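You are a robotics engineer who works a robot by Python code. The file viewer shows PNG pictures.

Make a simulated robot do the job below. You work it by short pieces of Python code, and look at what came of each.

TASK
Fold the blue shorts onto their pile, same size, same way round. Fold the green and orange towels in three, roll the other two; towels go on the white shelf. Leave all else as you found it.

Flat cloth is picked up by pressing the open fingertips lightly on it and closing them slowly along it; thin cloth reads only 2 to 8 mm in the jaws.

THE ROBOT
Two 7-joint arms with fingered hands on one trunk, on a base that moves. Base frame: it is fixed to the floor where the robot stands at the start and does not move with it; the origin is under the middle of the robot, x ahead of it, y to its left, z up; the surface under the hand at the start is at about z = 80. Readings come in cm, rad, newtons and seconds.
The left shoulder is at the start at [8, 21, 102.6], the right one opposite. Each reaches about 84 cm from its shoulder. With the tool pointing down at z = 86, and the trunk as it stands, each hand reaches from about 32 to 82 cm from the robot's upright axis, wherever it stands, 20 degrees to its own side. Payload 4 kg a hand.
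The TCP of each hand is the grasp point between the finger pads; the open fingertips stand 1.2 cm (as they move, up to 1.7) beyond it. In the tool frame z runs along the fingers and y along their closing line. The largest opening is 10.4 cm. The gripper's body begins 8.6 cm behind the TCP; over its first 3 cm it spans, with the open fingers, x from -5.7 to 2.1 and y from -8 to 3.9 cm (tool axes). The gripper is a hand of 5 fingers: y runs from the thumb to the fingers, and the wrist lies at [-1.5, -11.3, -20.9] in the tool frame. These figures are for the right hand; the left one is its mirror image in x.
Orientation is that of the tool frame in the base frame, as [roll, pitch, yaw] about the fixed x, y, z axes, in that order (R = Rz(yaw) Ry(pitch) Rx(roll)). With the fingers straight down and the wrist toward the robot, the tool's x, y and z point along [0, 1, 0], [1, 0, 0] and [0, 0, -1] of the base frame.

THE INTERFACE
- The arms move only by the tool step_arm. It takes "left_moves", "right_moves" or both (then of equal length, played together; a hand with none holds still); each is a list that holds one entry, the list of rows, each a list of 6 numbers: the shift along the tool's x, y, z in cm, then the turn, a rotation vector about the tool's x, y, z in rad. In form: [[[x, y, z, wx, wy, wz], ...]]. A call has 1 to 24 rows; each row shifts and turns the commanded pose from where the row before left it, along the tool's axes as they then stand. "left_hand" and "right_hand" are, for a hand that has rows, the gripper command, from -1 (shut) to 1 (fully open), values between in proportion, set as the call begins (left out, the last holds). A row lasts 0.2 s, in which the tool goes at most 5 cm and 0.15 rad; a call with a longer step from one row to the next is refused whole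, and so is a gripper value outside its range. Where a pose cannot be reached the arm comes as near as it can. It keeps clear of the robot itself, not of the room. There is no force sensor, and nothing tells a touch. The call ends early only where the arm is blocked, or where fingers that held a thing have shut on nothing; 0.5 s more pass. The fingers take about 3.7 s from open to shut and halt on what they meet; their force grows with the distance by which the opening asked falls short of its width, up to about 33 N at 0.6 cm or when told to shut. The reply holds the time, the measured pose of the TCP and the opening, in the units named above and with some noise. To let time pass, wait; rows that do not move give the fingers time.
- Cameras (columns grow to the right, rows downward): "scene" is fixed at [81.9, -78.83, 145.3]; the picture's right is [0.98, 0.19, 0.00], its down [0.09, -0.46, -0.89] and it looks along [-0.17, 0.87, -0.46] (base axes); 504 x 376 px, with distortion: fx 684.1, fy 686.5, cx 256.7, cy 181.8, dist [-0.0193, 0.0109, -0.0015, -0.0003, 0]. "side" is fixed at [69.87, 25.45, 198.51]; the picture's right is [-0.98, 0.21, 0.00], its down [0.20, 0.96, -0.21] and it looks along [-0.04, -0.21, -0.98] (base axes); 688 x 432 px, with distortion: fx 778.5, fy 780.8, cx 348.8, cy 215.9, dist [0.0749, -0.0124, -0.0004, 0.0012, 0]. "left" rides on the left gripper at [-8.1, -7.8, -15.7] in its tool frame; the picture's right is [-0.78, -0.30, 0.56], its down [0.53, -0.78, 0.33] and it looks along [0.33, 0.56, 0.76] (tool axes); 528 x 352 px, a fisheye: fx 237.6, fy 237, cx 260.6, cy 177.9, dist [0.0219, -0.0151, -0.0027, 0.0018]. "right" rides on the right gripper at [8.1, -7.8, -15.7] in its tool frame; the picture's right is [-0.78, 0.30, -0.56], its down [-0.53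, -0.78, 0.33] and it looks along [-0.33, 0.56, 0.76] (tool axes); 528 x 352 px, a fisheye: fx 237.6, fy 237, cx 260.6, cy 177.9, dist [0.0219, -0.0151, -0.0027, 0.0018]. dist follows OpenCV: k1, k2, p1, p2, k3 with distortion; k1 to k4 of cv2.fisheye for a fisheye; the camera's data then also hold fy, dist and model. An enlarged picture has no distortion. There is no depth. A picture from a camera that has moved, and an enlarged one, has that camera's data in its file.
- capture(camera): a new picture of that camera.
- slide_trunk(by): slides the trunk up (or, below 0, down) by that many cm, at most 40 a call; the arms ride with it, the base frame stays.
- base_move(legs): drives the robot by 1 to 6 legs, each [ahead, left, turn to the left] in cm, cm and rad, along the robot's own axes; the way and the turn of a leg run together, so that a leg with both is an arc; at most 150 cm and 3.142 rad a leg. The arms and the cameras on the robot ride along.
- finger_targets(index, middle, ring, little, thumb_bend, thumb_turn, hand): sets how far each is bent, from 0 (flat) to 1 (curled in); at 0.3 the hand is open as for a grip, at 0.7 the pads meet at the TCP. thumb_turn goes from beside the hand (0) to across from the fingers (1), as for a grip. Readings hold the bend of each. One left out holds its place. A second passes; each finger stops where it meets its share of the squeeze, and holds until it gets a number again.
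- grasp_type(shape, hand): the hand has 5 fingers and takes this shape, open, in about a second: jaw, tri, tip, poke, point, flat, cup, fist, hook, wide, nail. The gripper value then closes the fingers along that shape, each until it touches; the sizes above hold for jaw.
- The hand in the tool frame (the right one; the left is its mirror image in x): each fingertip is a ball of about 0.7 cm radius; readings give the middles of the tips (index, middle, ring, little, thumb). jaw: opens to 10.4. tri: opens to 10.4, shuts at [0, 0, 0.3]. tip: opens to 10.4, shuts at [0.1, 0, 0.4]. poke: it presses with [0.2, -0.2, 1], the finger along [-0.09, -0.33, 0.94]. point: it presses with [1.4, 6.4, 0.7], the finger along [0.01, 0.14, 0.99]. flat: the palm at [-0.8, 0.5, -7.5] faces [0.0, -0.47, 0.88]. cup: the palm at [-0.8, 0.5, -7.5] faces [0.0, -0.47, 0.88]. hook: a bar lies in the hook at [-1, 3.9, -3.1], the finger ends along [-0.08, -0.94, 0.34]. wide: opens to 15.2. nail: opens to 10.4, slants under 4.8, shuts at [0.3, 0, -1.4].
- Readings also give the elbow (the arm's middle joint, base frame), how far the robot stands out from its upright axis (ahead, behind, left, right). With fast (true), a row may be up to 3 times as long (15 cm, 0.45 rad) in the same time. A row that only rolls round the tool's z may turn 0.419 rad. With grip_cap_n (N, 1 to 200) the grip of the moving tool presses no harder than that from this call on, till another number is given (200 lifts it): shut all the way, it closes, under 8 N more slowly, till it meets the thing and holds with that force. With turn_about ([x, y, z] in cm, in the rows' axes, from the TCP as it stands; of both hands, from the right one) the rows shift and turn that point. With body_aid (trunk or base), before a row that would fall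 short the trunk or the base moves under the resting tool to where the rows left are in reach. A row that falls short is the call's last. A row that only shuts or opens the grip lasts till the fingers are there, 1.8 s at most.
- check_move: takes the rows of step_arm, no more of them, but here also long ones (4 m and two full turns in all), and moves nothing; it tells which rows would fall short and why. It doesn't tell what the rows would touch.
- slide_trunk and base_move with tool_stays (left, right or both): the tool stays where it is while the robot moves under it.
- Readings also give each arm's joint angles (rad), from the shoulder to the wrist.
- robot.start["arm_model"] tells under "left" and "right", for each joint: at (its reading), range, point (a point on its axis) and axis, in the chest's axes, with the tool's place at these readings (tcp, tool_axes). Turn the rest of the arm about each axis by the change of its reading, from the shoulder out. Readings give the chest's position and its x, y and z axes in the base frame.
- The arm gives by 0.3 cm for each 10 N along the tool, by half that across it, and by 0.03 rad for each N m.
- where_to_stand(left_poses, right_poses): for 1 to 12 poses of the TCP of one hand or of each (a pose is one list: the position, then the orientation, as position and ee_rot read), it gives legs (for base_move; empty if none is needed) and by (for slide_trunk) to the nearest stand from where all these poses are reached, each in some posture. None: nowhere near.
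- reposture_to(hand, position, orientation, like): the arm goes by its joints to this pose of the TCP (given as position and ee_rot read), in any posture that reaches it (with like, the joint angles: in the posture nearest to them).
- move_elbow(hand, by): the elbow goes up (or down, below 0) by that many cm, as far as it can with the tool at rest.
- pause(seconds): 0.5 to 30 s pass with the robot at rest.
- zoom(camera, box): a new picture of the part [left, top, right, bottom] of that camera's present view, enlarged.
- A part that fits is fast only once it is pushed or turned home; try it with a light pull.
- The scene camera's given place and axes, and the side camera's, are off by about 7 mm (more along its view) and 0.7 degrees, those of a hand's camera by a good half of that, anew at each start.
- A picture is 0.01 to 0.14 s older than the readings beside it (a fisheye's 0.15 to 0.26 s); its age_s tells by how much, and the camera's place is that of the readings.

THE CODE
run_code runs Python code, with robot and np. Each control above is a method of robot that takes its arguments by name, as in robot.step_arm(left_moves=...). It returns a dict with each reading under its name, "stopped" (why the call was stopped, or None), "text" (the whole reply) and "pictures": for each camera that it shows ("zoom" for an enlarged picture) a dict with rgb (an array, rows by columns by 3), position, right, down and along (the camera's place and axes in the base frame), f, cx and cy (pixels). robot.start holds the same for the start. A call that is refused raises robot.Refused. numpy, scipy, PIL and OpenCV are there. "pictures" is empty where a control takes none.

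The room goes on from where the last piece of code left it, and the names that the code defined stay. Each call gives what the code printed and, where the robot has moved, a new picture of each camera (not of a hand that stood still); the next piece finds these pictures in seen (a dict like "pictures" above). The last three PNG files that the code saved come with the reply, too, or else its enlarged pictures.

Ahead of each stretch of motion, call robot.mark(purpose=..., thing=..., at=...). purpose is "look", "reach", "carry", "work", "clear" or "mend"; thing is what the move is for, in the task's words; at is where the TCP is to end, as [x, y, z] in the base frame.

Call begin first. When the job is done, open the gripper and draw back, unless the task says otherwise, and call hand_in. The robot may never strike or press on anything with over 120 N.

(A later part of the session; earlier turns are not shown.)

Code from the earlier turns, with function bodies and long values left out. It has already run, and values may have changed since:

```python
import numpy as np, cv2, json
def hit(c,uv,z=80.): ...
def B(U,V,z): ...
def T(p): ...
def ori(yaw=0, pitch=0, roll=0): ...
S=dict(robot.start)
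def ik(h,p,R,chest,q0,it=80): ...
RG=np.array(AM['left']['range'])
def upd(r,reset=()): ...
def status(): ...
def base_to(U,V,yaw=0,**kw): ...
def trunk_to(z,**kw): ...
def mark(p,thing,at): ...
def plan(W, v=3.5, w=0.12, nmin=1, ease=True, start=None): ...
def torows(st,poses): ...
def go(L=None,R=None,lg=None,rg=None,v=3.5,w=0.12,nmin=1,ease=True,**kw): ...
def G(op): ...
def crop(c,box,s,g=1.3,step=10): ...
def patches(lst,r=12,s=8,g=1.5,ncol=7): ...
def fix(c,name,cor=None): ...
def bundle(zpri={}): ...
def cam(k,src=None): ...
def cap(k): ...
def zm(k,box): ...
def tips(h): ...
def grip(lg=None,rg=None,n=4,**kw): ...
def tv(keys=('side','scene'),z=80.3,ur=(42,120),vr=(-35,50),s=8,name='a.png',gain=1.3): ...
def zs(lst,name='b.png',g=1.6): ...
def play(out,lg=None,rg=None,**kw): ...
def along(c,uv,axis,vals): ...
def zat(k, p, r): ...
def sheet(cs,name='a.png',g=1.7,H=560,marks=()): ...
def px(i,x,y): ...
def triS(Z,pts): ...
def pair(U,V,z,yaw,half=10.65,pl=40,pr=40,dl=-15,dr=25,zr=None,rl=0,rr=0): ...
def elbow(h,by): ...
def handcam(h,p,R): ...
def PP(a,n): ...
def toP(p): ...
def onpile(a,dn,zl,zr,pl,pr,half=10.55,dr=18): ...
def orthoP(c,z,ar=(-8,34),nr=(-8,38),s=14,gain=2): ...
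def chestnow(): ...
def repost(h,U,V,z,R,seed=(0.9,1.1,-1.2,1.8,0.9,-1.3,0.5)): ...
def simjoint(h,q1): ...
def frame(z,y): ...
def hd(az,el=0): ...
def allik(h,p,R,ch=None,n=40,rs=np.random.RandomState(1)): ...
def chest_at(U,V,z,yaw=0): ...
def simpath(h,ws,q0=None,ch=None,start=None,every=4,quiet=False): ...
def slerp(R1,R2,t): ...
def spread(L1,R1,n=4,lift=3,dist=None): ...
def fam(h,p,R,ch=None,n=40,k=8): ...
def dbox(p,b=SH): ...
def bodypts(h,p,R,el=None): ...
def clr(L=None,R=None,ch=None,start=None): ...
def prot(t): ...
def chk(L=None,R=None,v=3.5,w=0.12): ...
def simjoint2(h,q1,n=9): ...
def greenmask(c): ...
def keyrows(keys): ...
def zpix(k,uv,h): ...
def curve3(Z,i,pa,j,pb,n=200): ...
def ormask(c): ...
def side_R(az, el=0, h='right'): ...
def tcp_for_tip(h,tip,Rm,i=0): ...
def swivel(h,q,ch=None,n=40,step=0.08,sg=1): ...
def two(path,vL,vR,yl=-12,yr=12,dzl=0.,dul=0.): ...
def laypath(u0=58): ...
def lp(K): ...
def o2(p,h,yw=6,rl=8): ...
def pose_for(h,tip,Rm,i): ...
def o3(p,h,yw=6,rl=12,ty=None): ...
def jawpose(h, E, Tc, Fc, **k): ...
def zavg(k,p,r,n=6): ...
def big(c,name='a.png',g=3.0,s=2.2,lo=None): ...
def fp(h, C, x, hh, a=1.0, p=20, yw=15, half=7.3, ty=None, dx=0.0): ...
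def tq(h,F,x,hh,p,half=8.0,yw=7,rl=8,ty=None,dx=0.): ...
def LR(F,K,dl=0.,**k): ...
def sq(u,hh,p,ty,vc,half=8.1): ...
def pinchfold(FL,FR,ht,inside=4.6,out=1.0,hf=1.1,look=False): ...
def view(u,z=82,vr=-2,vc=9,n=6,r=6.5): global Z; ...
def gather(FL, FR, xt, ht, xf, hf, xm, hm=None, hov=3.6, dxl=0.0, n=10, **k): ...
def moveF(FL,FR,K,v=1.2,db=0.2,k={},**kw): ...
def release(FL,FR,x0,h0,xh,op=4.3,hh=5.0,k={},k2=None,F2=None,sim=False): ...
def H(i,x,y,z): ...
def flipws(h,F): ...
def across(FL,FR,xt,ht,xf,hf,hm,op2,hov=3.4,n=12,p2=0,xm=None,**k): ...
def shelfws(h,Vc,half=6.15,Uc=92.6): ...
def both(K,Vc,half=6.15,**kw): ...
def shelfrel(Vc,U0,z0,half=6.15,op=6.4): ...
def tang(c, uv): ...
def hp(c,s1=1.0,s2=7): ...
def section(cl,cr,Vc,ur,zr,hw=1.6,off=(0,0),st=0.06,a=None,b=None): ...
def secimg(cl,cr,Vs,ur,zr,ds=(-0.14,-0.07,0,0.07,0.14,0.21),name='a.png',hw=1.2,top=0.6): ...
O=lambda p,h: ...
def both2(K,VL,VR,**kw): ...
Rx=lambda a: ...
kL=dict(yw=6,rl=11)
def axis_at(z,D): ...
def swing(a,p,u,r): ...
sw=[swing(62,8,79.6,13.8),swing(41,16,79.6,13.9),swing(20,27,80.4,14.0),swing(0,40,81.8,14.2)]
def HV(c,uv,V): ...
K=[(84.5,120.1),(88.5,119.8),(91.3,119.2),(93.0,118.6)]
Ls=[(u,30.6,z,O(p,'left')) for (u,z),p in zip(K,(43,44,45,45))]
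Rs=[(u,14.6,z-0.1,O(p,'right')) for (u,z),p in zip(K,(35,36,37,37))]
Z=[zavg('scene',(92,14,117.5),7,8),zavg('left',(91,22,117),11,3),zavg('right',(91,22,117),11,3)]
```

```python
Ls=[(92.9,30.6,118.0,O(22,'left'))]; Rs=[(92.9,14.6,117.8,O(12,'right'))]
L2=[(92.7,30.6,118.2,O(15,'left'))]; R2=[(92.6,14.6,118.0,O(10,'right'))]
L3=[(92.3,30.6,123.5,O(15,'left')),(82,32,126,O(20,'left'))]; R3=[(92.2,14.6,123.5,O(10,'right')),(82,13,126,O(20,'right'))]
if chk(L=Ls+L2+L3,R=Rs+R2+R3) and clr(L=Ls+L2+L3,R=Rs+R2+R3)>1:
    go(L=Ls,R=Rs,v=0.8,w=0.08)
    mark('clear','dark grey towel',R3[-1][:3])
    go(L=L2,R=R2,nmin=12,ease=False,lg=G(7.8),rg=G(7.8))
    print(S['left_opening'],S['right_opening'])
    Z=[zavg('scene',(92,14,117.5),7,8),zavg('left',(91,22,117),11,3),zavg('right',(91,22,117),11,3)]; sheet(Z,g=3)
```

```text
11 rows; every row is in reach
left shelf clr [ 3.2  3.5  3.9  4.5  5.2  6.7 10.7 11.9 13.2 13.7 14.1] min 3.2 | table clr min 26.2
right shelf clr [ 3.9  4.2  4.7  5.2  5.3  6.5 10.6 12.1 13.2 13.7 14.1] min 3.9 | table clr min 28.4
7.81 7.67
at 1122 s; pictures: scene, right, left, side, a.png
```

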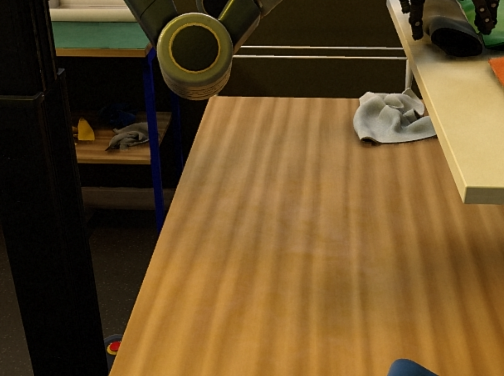

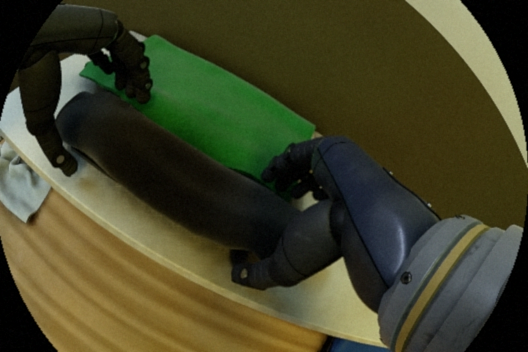

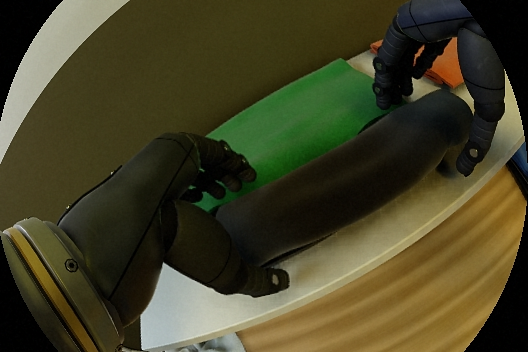

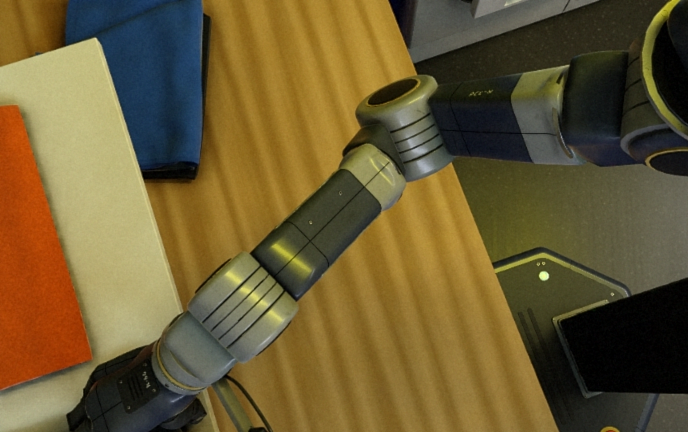

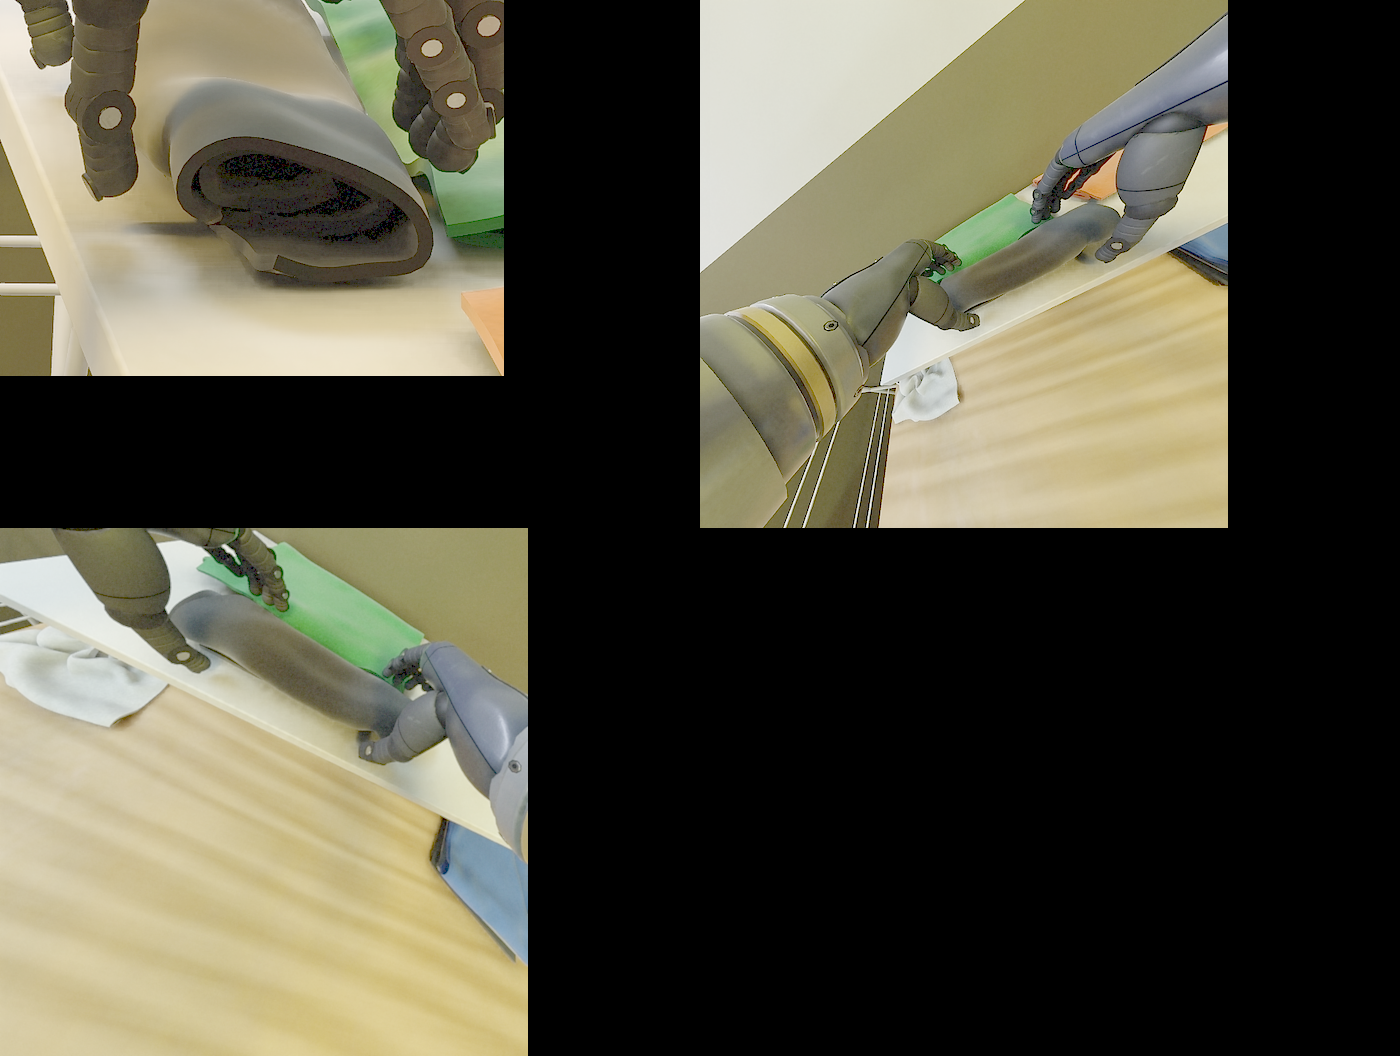

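```python
go(L=L3,R=R3,v=2.0)
status()
Z=[zavg('scene',(92,14,117.5),7,8),zavg('left',(92,23,117),14,3),zavg('right',(92,23,117),14,3),zat('side',(92,12,117),10)]; sheet(Z,g=2.8)
cl=zavg('left',(92.5,23,117),8,14); cr=zavg('right',(92.5,23,117),8,14)
secimg(cl,cr,(18.5,23,27.5),(86,100),(114,122),name='b.png')
```

```text
t=1124.9 base U,V=31.4,25.5 yaw 0.2 chest z 141.0
left T [ 81.95  31.89 126.01] cmd-err [-0.05 -0.11  0.01] rot err 0.005 open 7.81 q [-0.2   0.54 -0.14  2.1  -0.04 -1.62  0.33] elbow [ 53.  44. 114.]
right T [ 81.91  12.86 125.98] cmd-err [-0.09 -0.14 -0.02] rot err 0.003 open 7.7 q [ 0.67  0.72 -0.88  2.15  0.39 -1.53  0.61] elbow [ 53.  -8. 118.]
at 1125 s; pictures: scene, right, left, side, a.png, b.png
```

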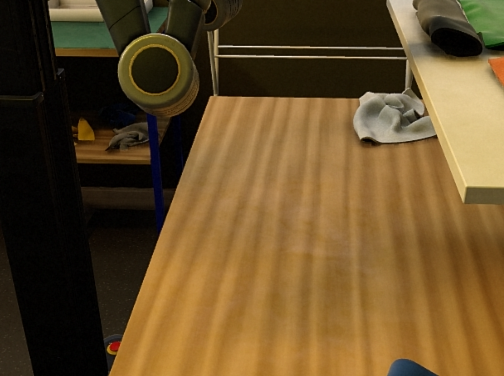

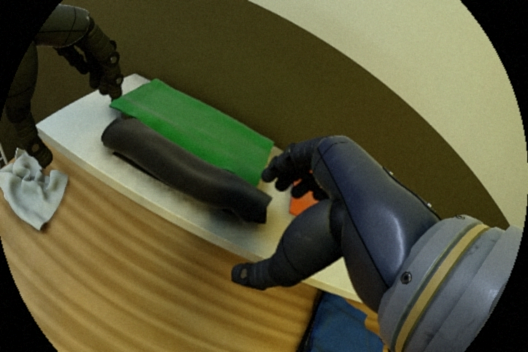

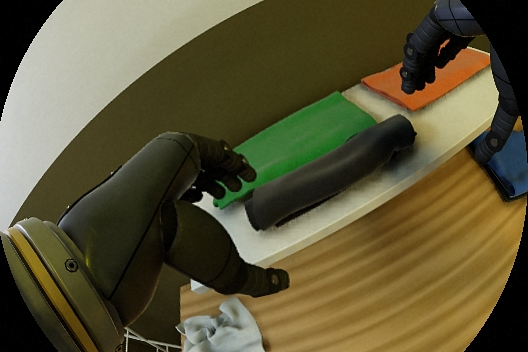

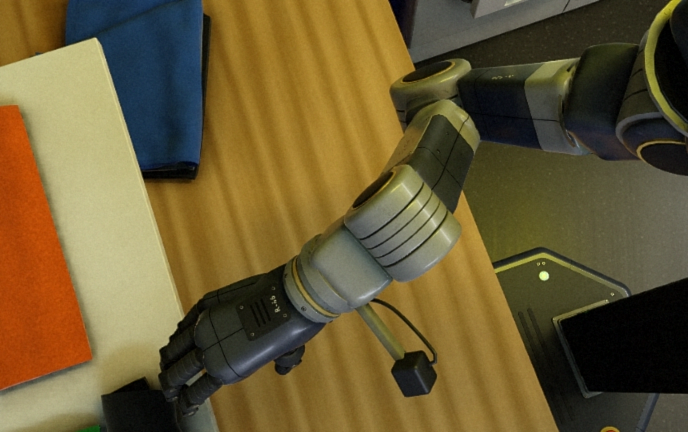

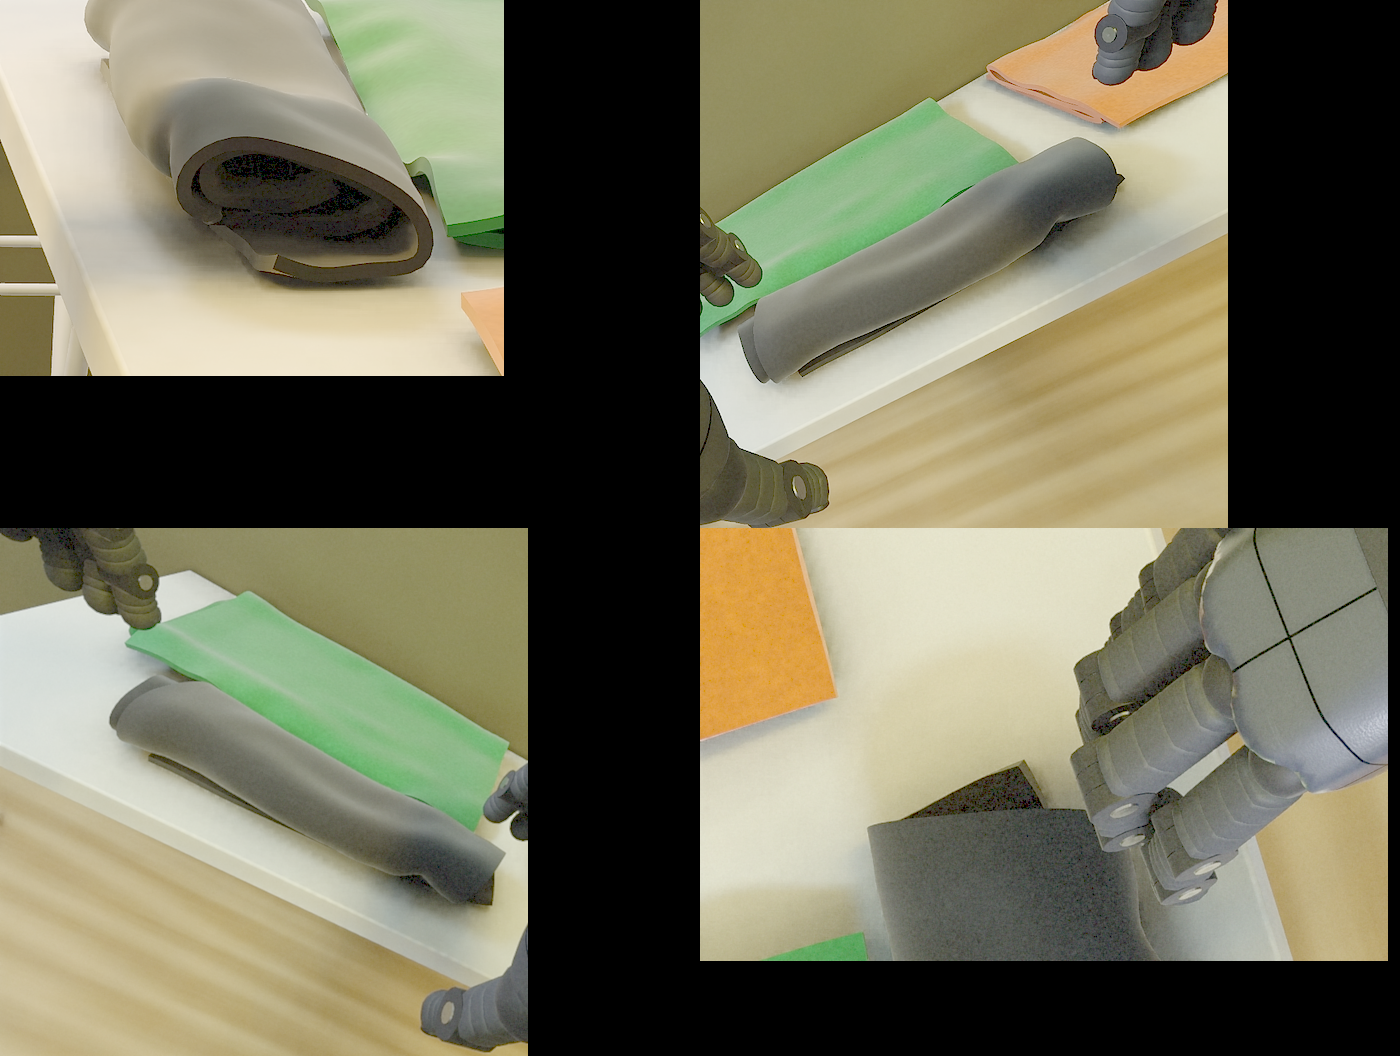

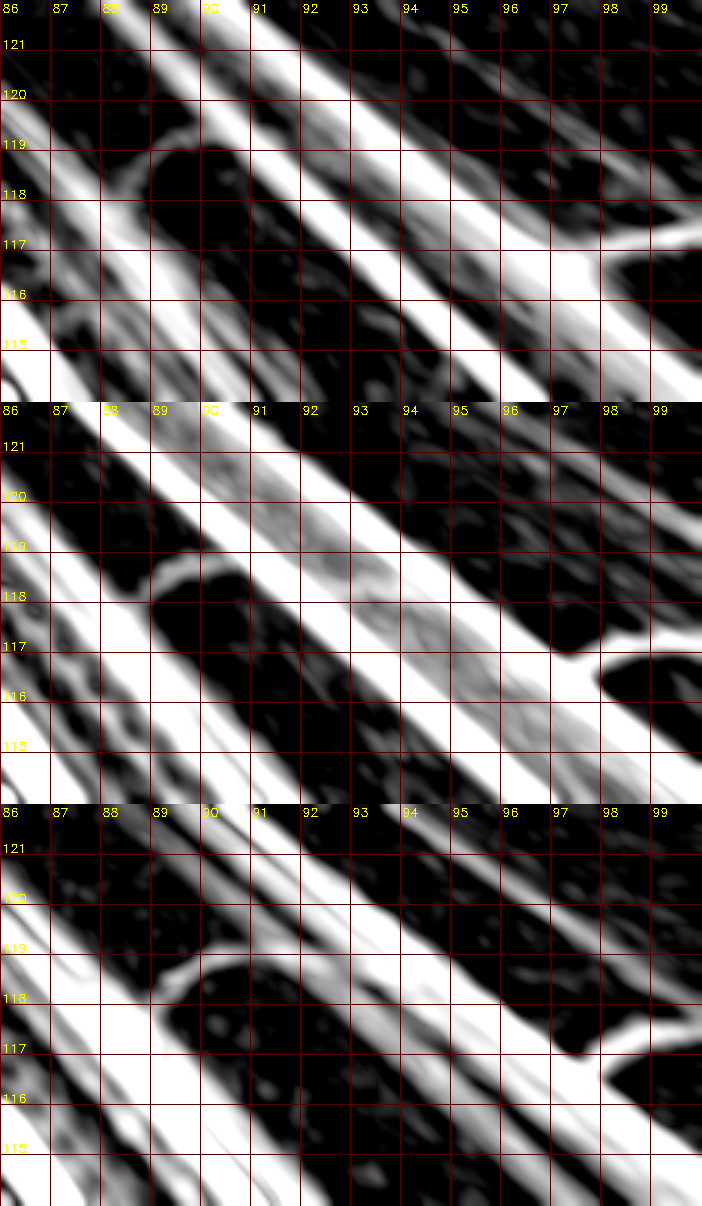

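```python
TOWEL='w'
Z=[zavg('scene',(92,68,82),17,6),zavg('left',(92,68,82),20,3),zavg('right',(92,68,82),20,3)]; sheet(Z,g=1.0)
big(zavg('scene',(90,62,82),10,6),'b.png',g=1.0,s=2.2)
```

```text
at 1125 s; pictures: a.png, b.png
```

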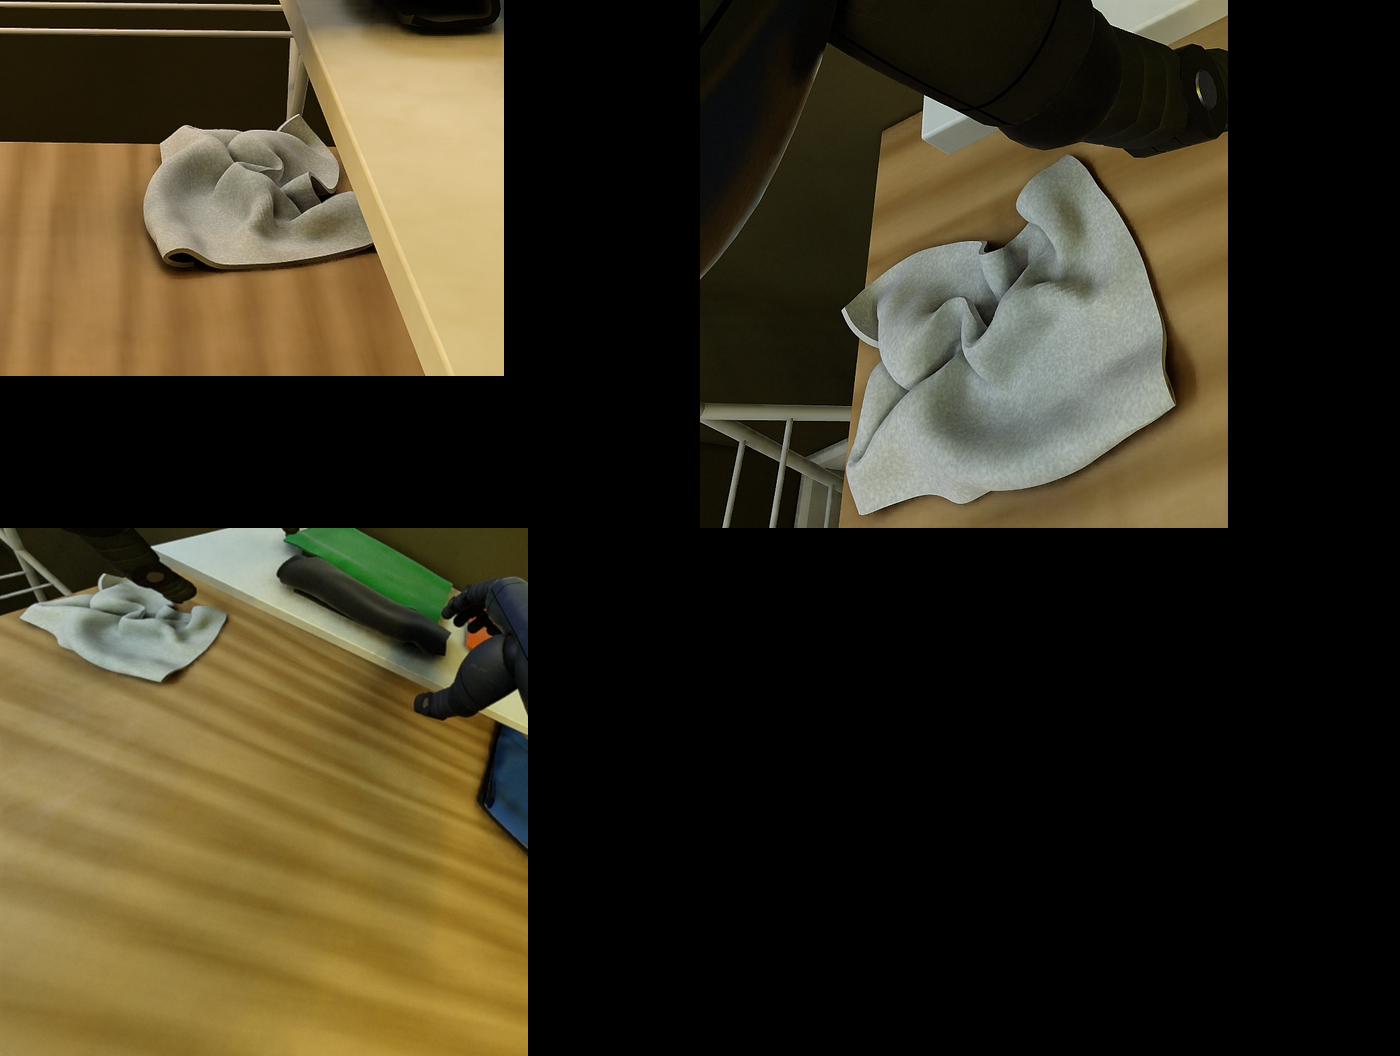

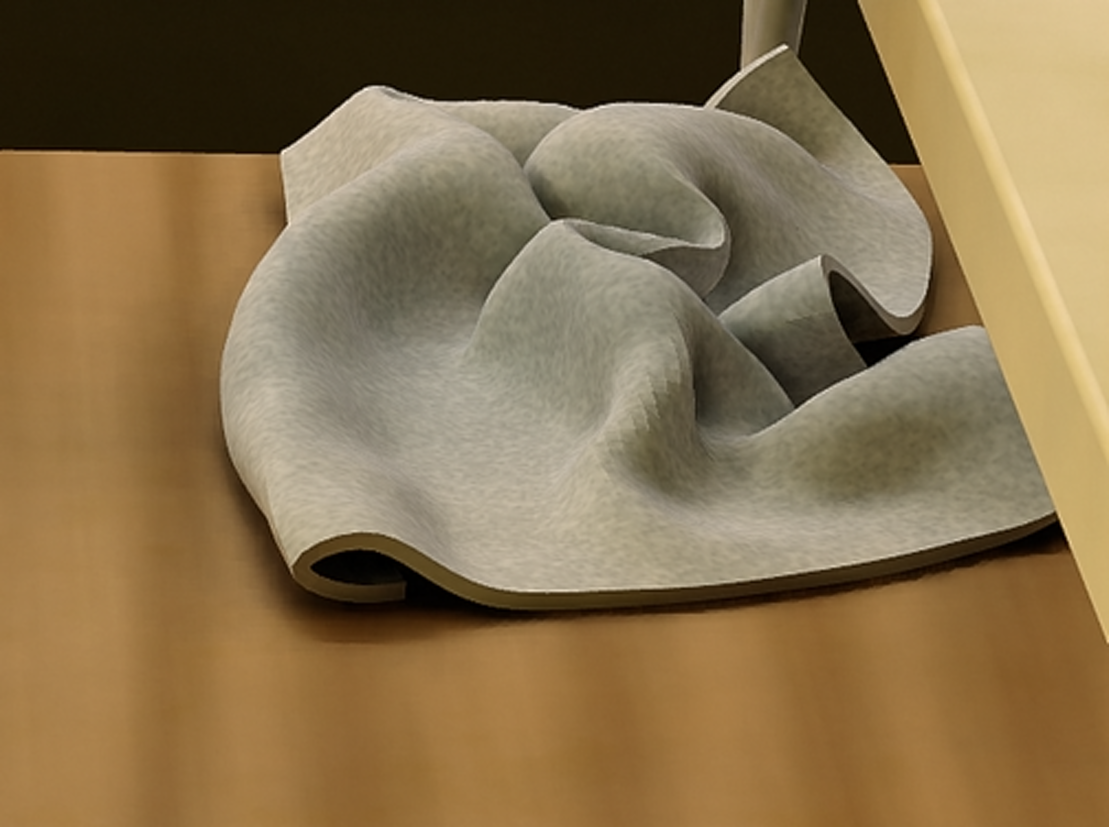

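```python
print('far-right',triS(Z,{1:(1070,155),2:(228,614)}))
print('near-right fold',triS(Z,{0:(161,255),1:(1175,405),2:(162,682)}))
print('near-left',triS(Z,{0:(160,147),1:(860,514),2:(20,618)}))
print('far-left',triS(Z,{0:(298,115),1:(842,309),2:(101,575)}))
for uv in [(1070,155),(1095,185),(1120,220),(1143,265),(1158,310),(1167,345),(1175,405)]: print(H(1,*uv,80.7))
for uv in [(193,265),(220,268),(280,264),(340,255),(372,245)]: print(H(0,*uv,80.3))
tv((Z[1],Z[0]),z=81,ur=(76,112),vr=(48,90),s=15,gain=1.0,name='b.png')
big(zavg('left',(101,60,81.5),7,4),'c.png',g=1.0,s=1.8)
```

```text
far-right (array([103.2,  61.2,  79.8]), [0.11, 0.11])
near-right fold (array([83.2, 53.8, 81.8]), [0.09, 0.15, 0.08])
near-left (array([84.4, 80.5, 81. ]), [0.09, 0.05, 0.09])
far-left (array([97. , 82.3, 83.8]), [0.3, 0.17, 0.43])
[102.5  60.6  80.7]
[99.1 58.5 80.7]
[95.7 56.6 80.7]
[91.9 55.1 80.7]
[88.8 54.5 80.7]
[86.6 54.2 80.7]
[83.3 54.4 80.7]
[86.1 55.4 80.3]
[88.3 55.  80.3]
[93.3 56.1 80.3]
[98.5 58.3 80.3]
[101.4  60.6  80.3]
at 1125 s; pictures: b.png, c.png
```

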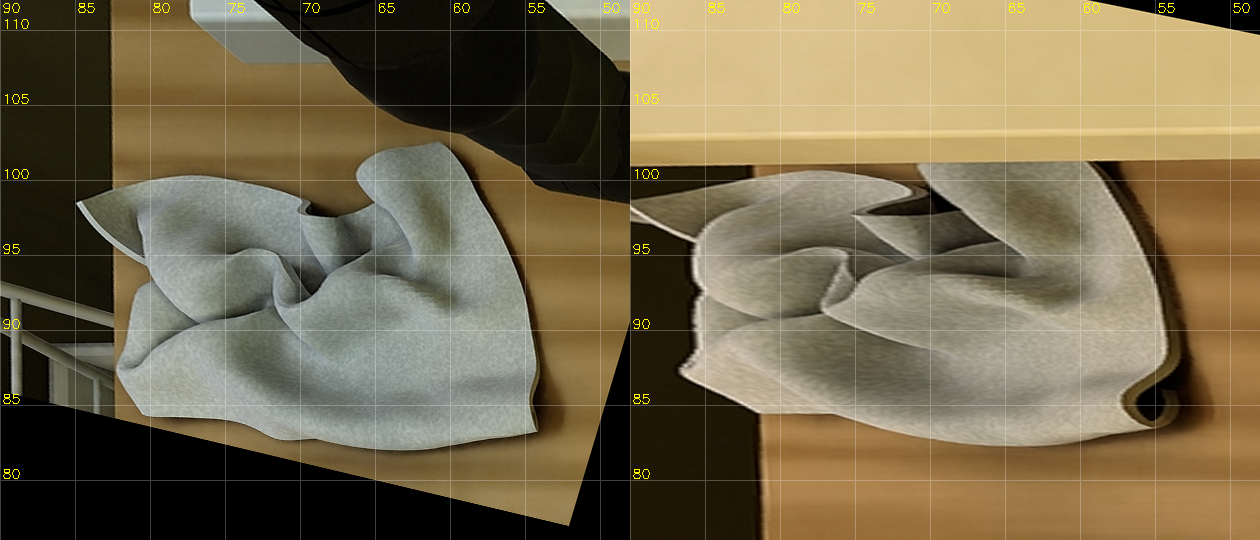

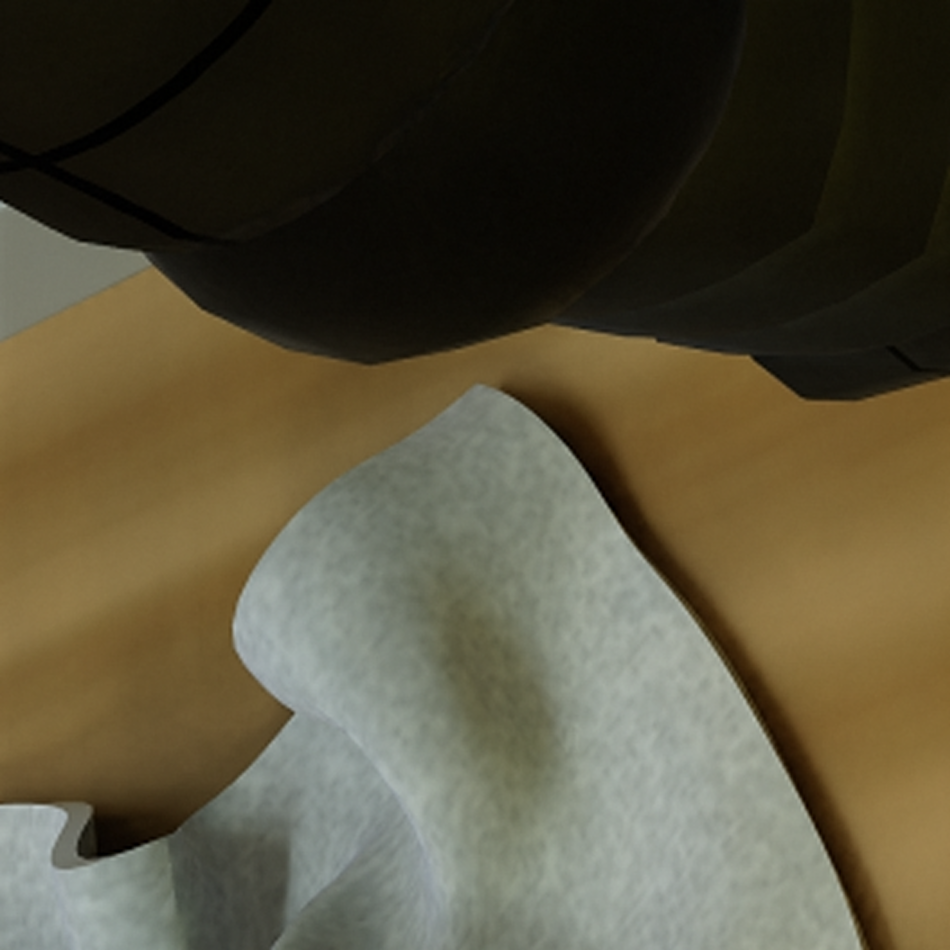

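```python
Z=[zavg('scene',(97,81,83),5,6),zavg('left',(97,80,83),7,4),zavg('right',(97,80,83),7,4)]; sheet(Z,g=1.0)
for bu,bv,yaw,cz in [(31.5,58,0,124),(31.5,58,0,118),(31.5,62,0,122),(31.5,55,12,122)]:
    ch=chest_at(bu,bv,cz,yaw)
    for y,p in [(45,20),(70,20),(45,40)]:
        q,e,pts=ik('right',B(96.5,81,83),ori(y,p,0),ch,np.array(S['right_joint angles']),200)
        print((bu,bv,yaw,cz),y,p,q.round(2),'e%.1f'%e,'margin %.2f'%np.minimum(q-RG[:,0],RG[:,1]-q).min(),T(pts[3]).round(0))
print({k_:S[k_] for k_ in S if 'stand' in k_ or 'ahead' in k_})
```

```text
(31.5, 58, 0, 124) 45 20 [-0.59  1.14 -0.89  0.05  1.73 -0.22 -0.93] e3.3 margin 0.02 [ 63.  51. 110.]
(31.5, 58, 0, 124) 70 20 [-0.58  1.27 -0.72  0.05  2.09 -0.72 -1.76] e19.3 margin 0.02 [ 64.  51. 114.]
(31.5, 58, 0, 124) 45 40 [-0.56  0.97 -0.35  0.06 -0.24  0.36  0.5 ] e0.0 margin 0.03 [ 60.  49. 106.]
(31.5, 58, 0, 118) 45 20 [-0.39  1.14 -1.13  0.41  1.03 -0.34 -0.03] e0.0 margin 0.37 [ 65.  46. 105.]
(31.5, 58, 0, 118) 70 20 [-0.54  1.31 -0.77  0.05  1.93 -0.73 -1.52] e11.4 margin 0.02 [ 65.  50. 109.]
(31.5, 58, 0, 118) 45 40 [-0.36  0.89 -0.8   0.53 -0.13  0.06  0.74] e0.0 margin 0.50 [61. 43. 98.]
(31.5, 62, 0, 122) 45 20 [-0.28  1.07 -1.26  0.47  1.18 -0.27 -0.12] e0.0 margin 0.43 [ 65.  46. 107.]
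(31.5, 62, 0, 122) 70 20 [-0.47  1.23 -0.78  0.05  2.01 -0.75 -1.63] e10.4 margin 0.02 [ 65.  52. 111.]
(31.5, 62, 0, 122) 45 40 [-0.28  0.83 -0.86  0.51 -0.01  0.17  0.62] e0.0 margin 0.47 [ 60.  45. 101.]
(31.5, 55, 12, 122) 45 20 [-0.17  1.02 -1.14  0.55  0.65 -0.32  0.32] e0.0 margin 0.51 [ 68.  44. 106.]
(31.5, 55, 12, 122) 70 20 [-0.31  1.17 -0.81  0.05  1.93 -0.63 -1.46] e2.4 margin 0.02 [ 68.  48. 109.]
(31.5, 55, 12, 122) 45 40 [-0.29  0.73 -0.42  0.59 -0.41  0.08  0.69] e0.0 margin 0.55 [61. 44. 98.]
{'stands out': [57.0, 27.0, 29.0, 41.0]}
at 1125 s; pictures: a.png
```

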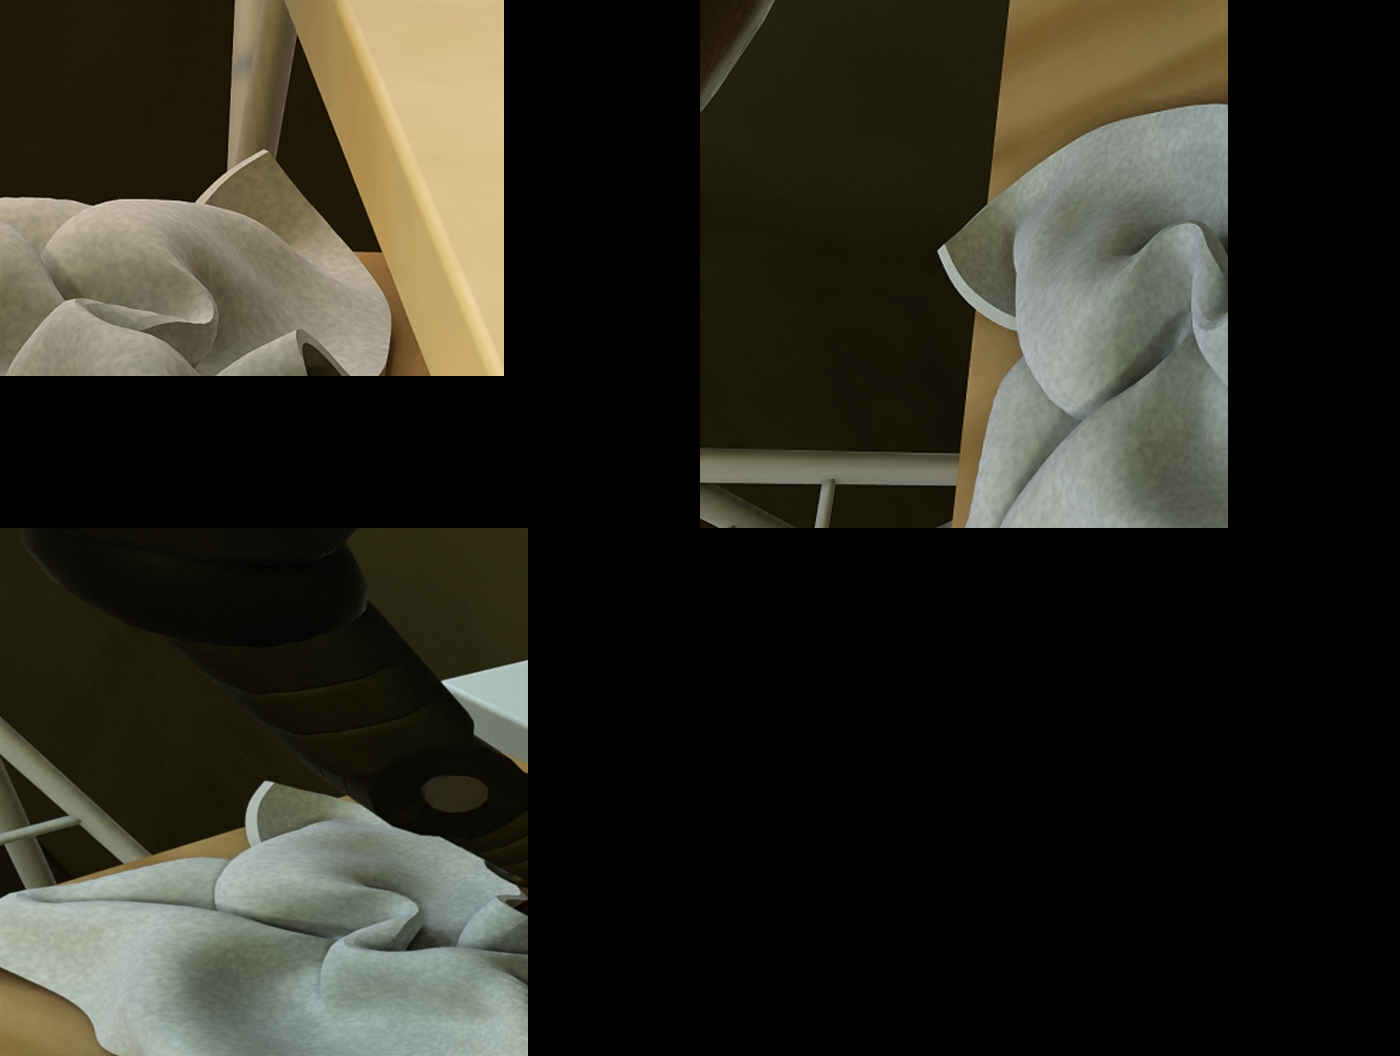

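```python
def tryik(h,P,R_,ch,seed=None):
    q,e,pts=ik(h,B(*P),R_,ch,np.array(S[h+'_joint angles']) if seed is None else np.array(seed),200)
    return '%s e%.1f margin %.2f elbow %s'%(q.round(2),e,np.minimum(q-RG[:,0],RG[:,1]-q).min(),T(pts[3]).round(0))
for bu,bv,yaw,cz in [(31.5,58,0,122),(31.5,62,0,122),(31.5,62,0,116)]:
    ch=chest_at(bu,bv,cz,yaw)
    for y in (-15,-35,-55): print((bu,bv,yaw,cz),y,tryik('right',(85.3,79.5,81.1),ori(y,0,0),ch))
for bu,bv,yaw,cz in [(31.5,58,25,120),(31.5,55,30,120),(31.5,60,20,116)]:
    ch=chest_at(bu,bv,cz,yaw)
    for y,p in [(60,10),(75,10),(75,25)]: print((bu,bv,yaw,cz),y,p,tryik('right',(96.8,81.5,83),ori(y,p,0),ch))
print(triS(Z,{0:(265,151),1:(939,250),2:(266,783)}))
Z=[zavg('scene',(85,80,82),5,6),zavg('left',(85,79,82),7,4),zavg('right',(85,79,82),7,4)]; sheet(Z,g=1.0)
```

```text
(31.5, 58, 0, 122) -15 [-0.83  1.16 -0.84  0.19  0.12 -1.15  1.48] e0.0 margin 0.15 elbow [ 59.  56. 109.]
(31.5, 58, 0, 122) -35 [-1.02  1.34 -0.73  0.05  0.08 -1.16  1.74] e15.1 margin 0.02 elbow [ 56.  61. 114.]
(31.5, 58, 0, 122) -55 [-1.09  1.47 -0.62  0.05  0.05 -1.26  2.  ] e25.7 margin 0.02 elbow [ 54.  63. 118.]
(31.5, 62, 0, 122) -15 [-0.63  1.02 -0.89  0.57  0.08 -1.3   1.47] e0.0 margin 0.53 elbow [ 61.  54. 105.]
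(31.5, 62, 0, 122) -35 [-0.87  1.21 -0.75  0.05  0.06 -1.28  1.73] e0.5 margin 0.02 elbow [ 58.  61. 110.]
(31.5, 62, 0, 122) -55 [-0.99  1.38 -0.63  0.05  0.04 -1.31  1.98] e17.4 margin 0.02 elbow [ 56.  65. 115.]
(31.5, 62, 0, 116) -15 [-0.57  1.06 -0.88  0.73  0.1  -1.46  1.41] e0.0 margin 0.55 elbow [ 62.  54. 100.]
(31.5, 62, 0, 116) -35 [-0.76  1.19 -0.76  0.38  0.05 -1.52  1.67] e0.0 margin 0.34 elbow [ 60.  59. 103.]
(31.5, 62, 0, 116) -55 [-0.95  1.43 -0.63  0.05  0.02 -1.44  1.93] e11.4 margin 0.02 elbow [ 58.  64. 110.]
(31.5, 58, 25, 120) 60 10 [ 0.28  0.97 -1.03  0.83  1.01 -0.71 -0.31] e0.0 margin 0.79 elbow [ 72.  44. 102.]
(31.5, 58, 25, 120) 75 10 [ 0.23  1.05 -0.98  0.63  1.4  -0.81 -0.86] e0.0 margin 0.59 elbow [ 73.  46. 104.]
(31.5, 58, 25, 120) 75 25 [ 0.34  0.92 -1.    0.71  1.74 -0.66 -1.21] e0.0 margin 0.67 elbow [ 71.  43. 101.]
(31.5, 55, 30, 120) 60 10 [ 0.33  0.96 -1.02  0.85  0.95 -0.71 -0.24] e0.0 margin 0.81 elbow [ 73.  44. 102.]
(31.5, 55, 30, 120) 75 10 [ 0.29  1.03 -0.98  0.66  1.35 -0.8  -0.79] e0.0 margin 0.63 elbow [ 74.  45. 104.]
(31.5, 55, 30, 120) 75 25 [ 0.41  0.91 -1.01  0.75  1.7  -0.63 -1.15] e0.0 margin 0.71 elbow [ 72.  42. 101.]
(31.5, 60, 20, 116) 60 10 [ 0.21  1.04 -1.01  0.86  1.04 -0.79 -0.3 ] e0.0 margin 0.82 elbow [ 72.  45. 100.]
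(31.5, 60, 20, 116) 75 10 [ 0.16  1.11 -0.96  0.65  1.39 -0.89 -0.82] e0.0 margin 0.61 elbow [ 73.  46. 102.]
(31.5, 60, 20, 116) 75 25 [ 0.29  0.99 -0.99  0.75  1.69 -0.72 -1.1 ] e0.0 margin 0.72 elbow [71. 43. 98.]
(array([97.1, 82.1, 83.9]), [0.24, 0.13, 0.15])
at 1125 s; pictures: a.png
```

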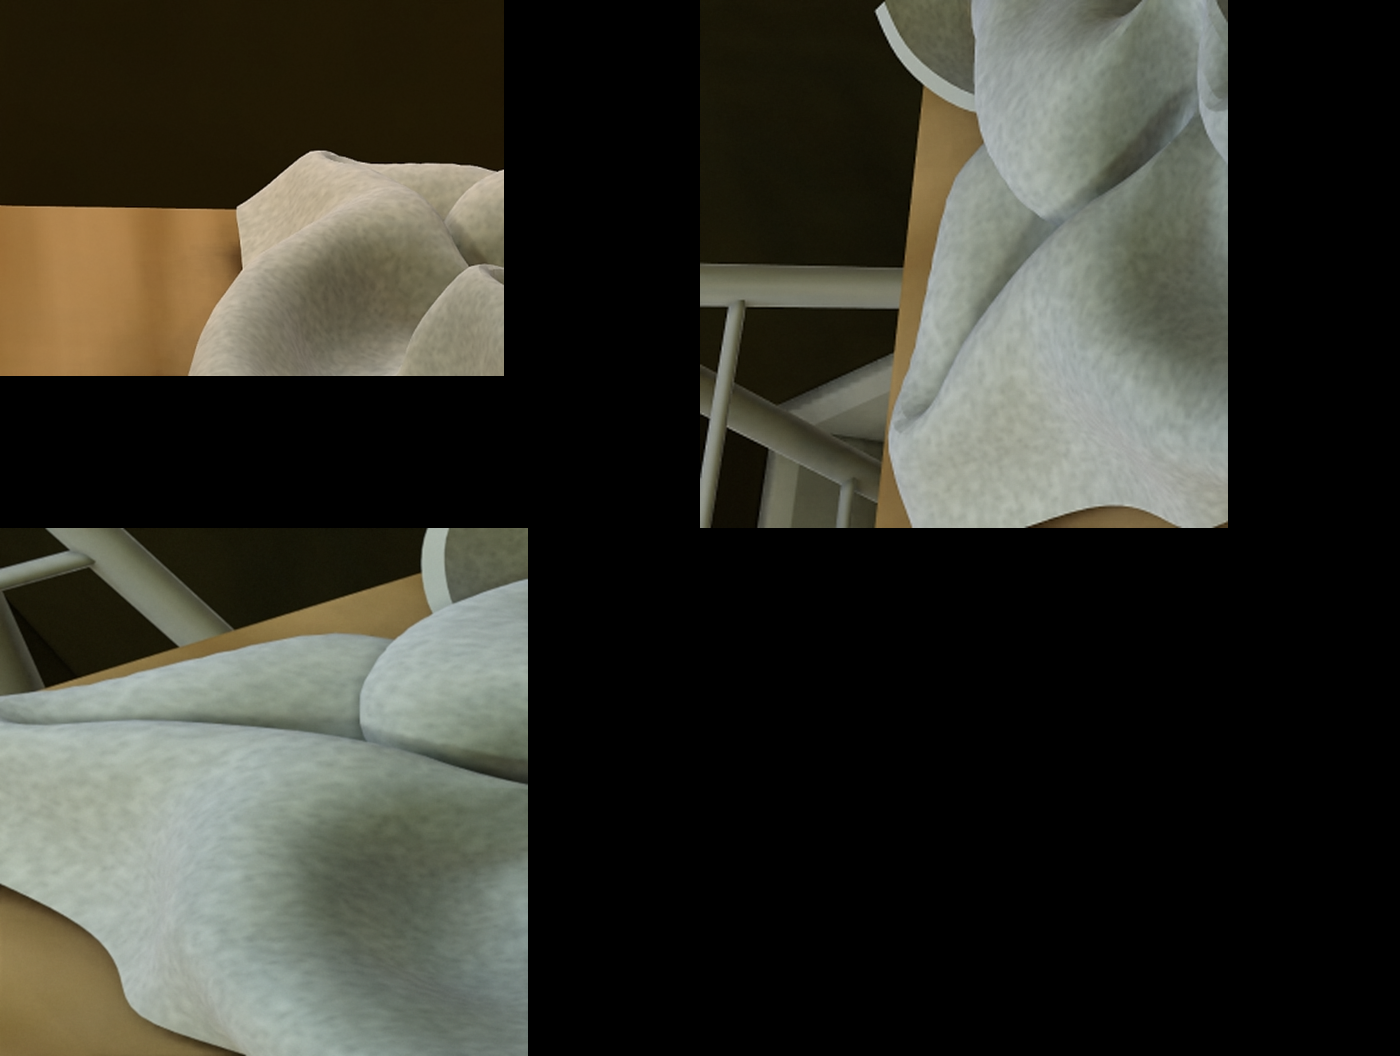

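```python
ch=chest_at(30,53,117,28)
print(tryik('right',(96.8,81.5,83),ori(75,12,0),ch))
Lr=[(69,32,123,ori(-22,22,-8))]
mark('reach','white towel',(96.8,81.7,83))
if chk(L=Lr): go(L=Lr,v=3.0,lg=G(5))
r=base_to(30,53,28); print(r['stopped']); status()
```

```text
[ 0.16  1.13 -0.91  0.5   1.42 -0.8  -0.88] e0.0 margin 0.46 elbow [ 73.  45. 103.]
6 rows; every row is in reach
None
t=1128.9 base U,V=30.1,53.2 yaw 27.8 chest z 141.0
left T [ 60.35  76.18 123.02] cmd-err [0. 0. 0.] rot err 0.000 open 5.01 q [-0.16  0.1  -0.16  2.51  0.14 -1.58  0.1 ] elbow [ 28.  76. 111.]
right T [ 80.64  65.29 126.02] cmd-err [0. 0. 0.] rot err 0.000 open 7.7 q [ 0.67  0.72 -0.88  2.15  0.39 -1.53  0.61] elbow [ 65.  33. 118.]
at 1129 s; pictures: scene, right, left, side
```

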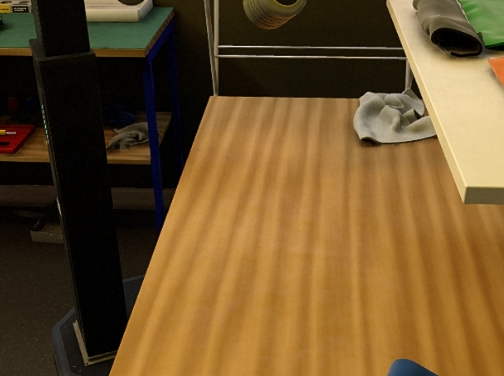

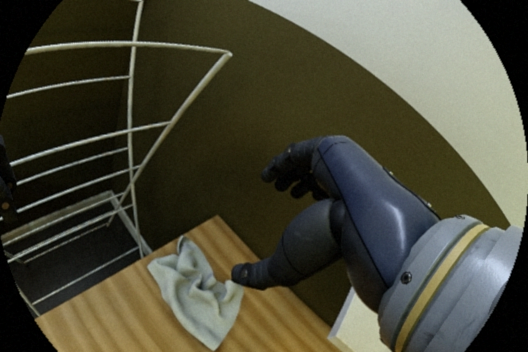

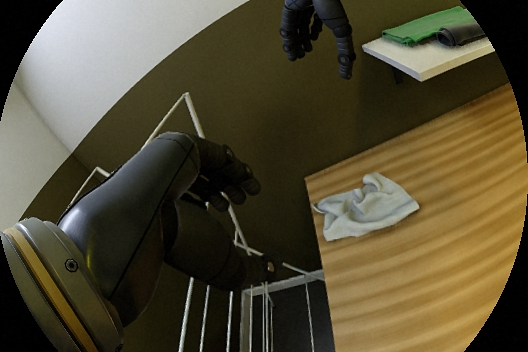

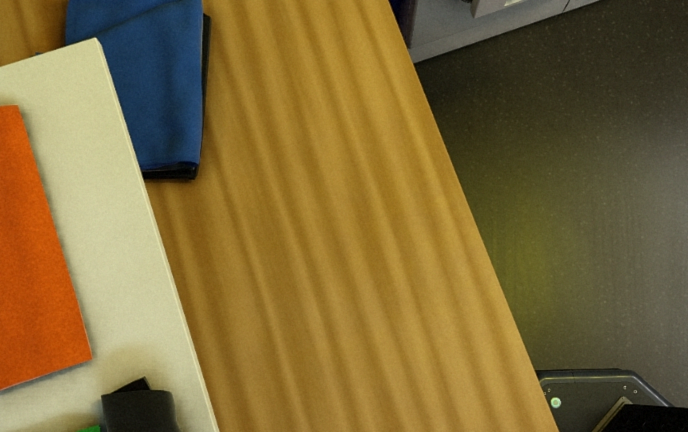

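```python
trunk_to(117.5)
Rw=ori(72,10,0)
ws=[(89,73,98,ori(55,14,4)),(96,79.5,90.5,Rw)]
if chk(R=ws) and clr(R=ws)>2: go(R=ws,v=2.8,rg=G(3.4))
status()
Z=[zavg('scene',(97,81,83),5,6),zavg('left',(97,80,83),7,4),zavg('right',(97,81,83),6,4)]; sheet(Z,g=1.1)
```

```text
9 rows; every row is in reach
right shelf clr [9.7 9.1 7.  4.6 2.8 2.4 3.4 3.4 3.7] min 2.4 | table clr min 9.2
t=1135.1 base U,V=30.1,53.2 yaw 27.8 chest z 117.5
left T [60.39 76.06 99.54] cmd-err [ 0.02  0.03 -0.06] rot err 0.001 open 5.01 q [-0.16  0.1  -0.16  2.51  0.13 -1.58  0.1 ] elbow [28. 76. 88.]
right T [96.06 79.49 90.41] cmd-err [ 0.06 -0.01 -0.09] rot err 0.006 open 3.3 q [ 0.25  1.12 -0.81  0.81  1.12 -0.99 -0.55] elbow [ 73.  43. 103.]
at 1135 s; pictures: scene, right, left, side, a.png
```

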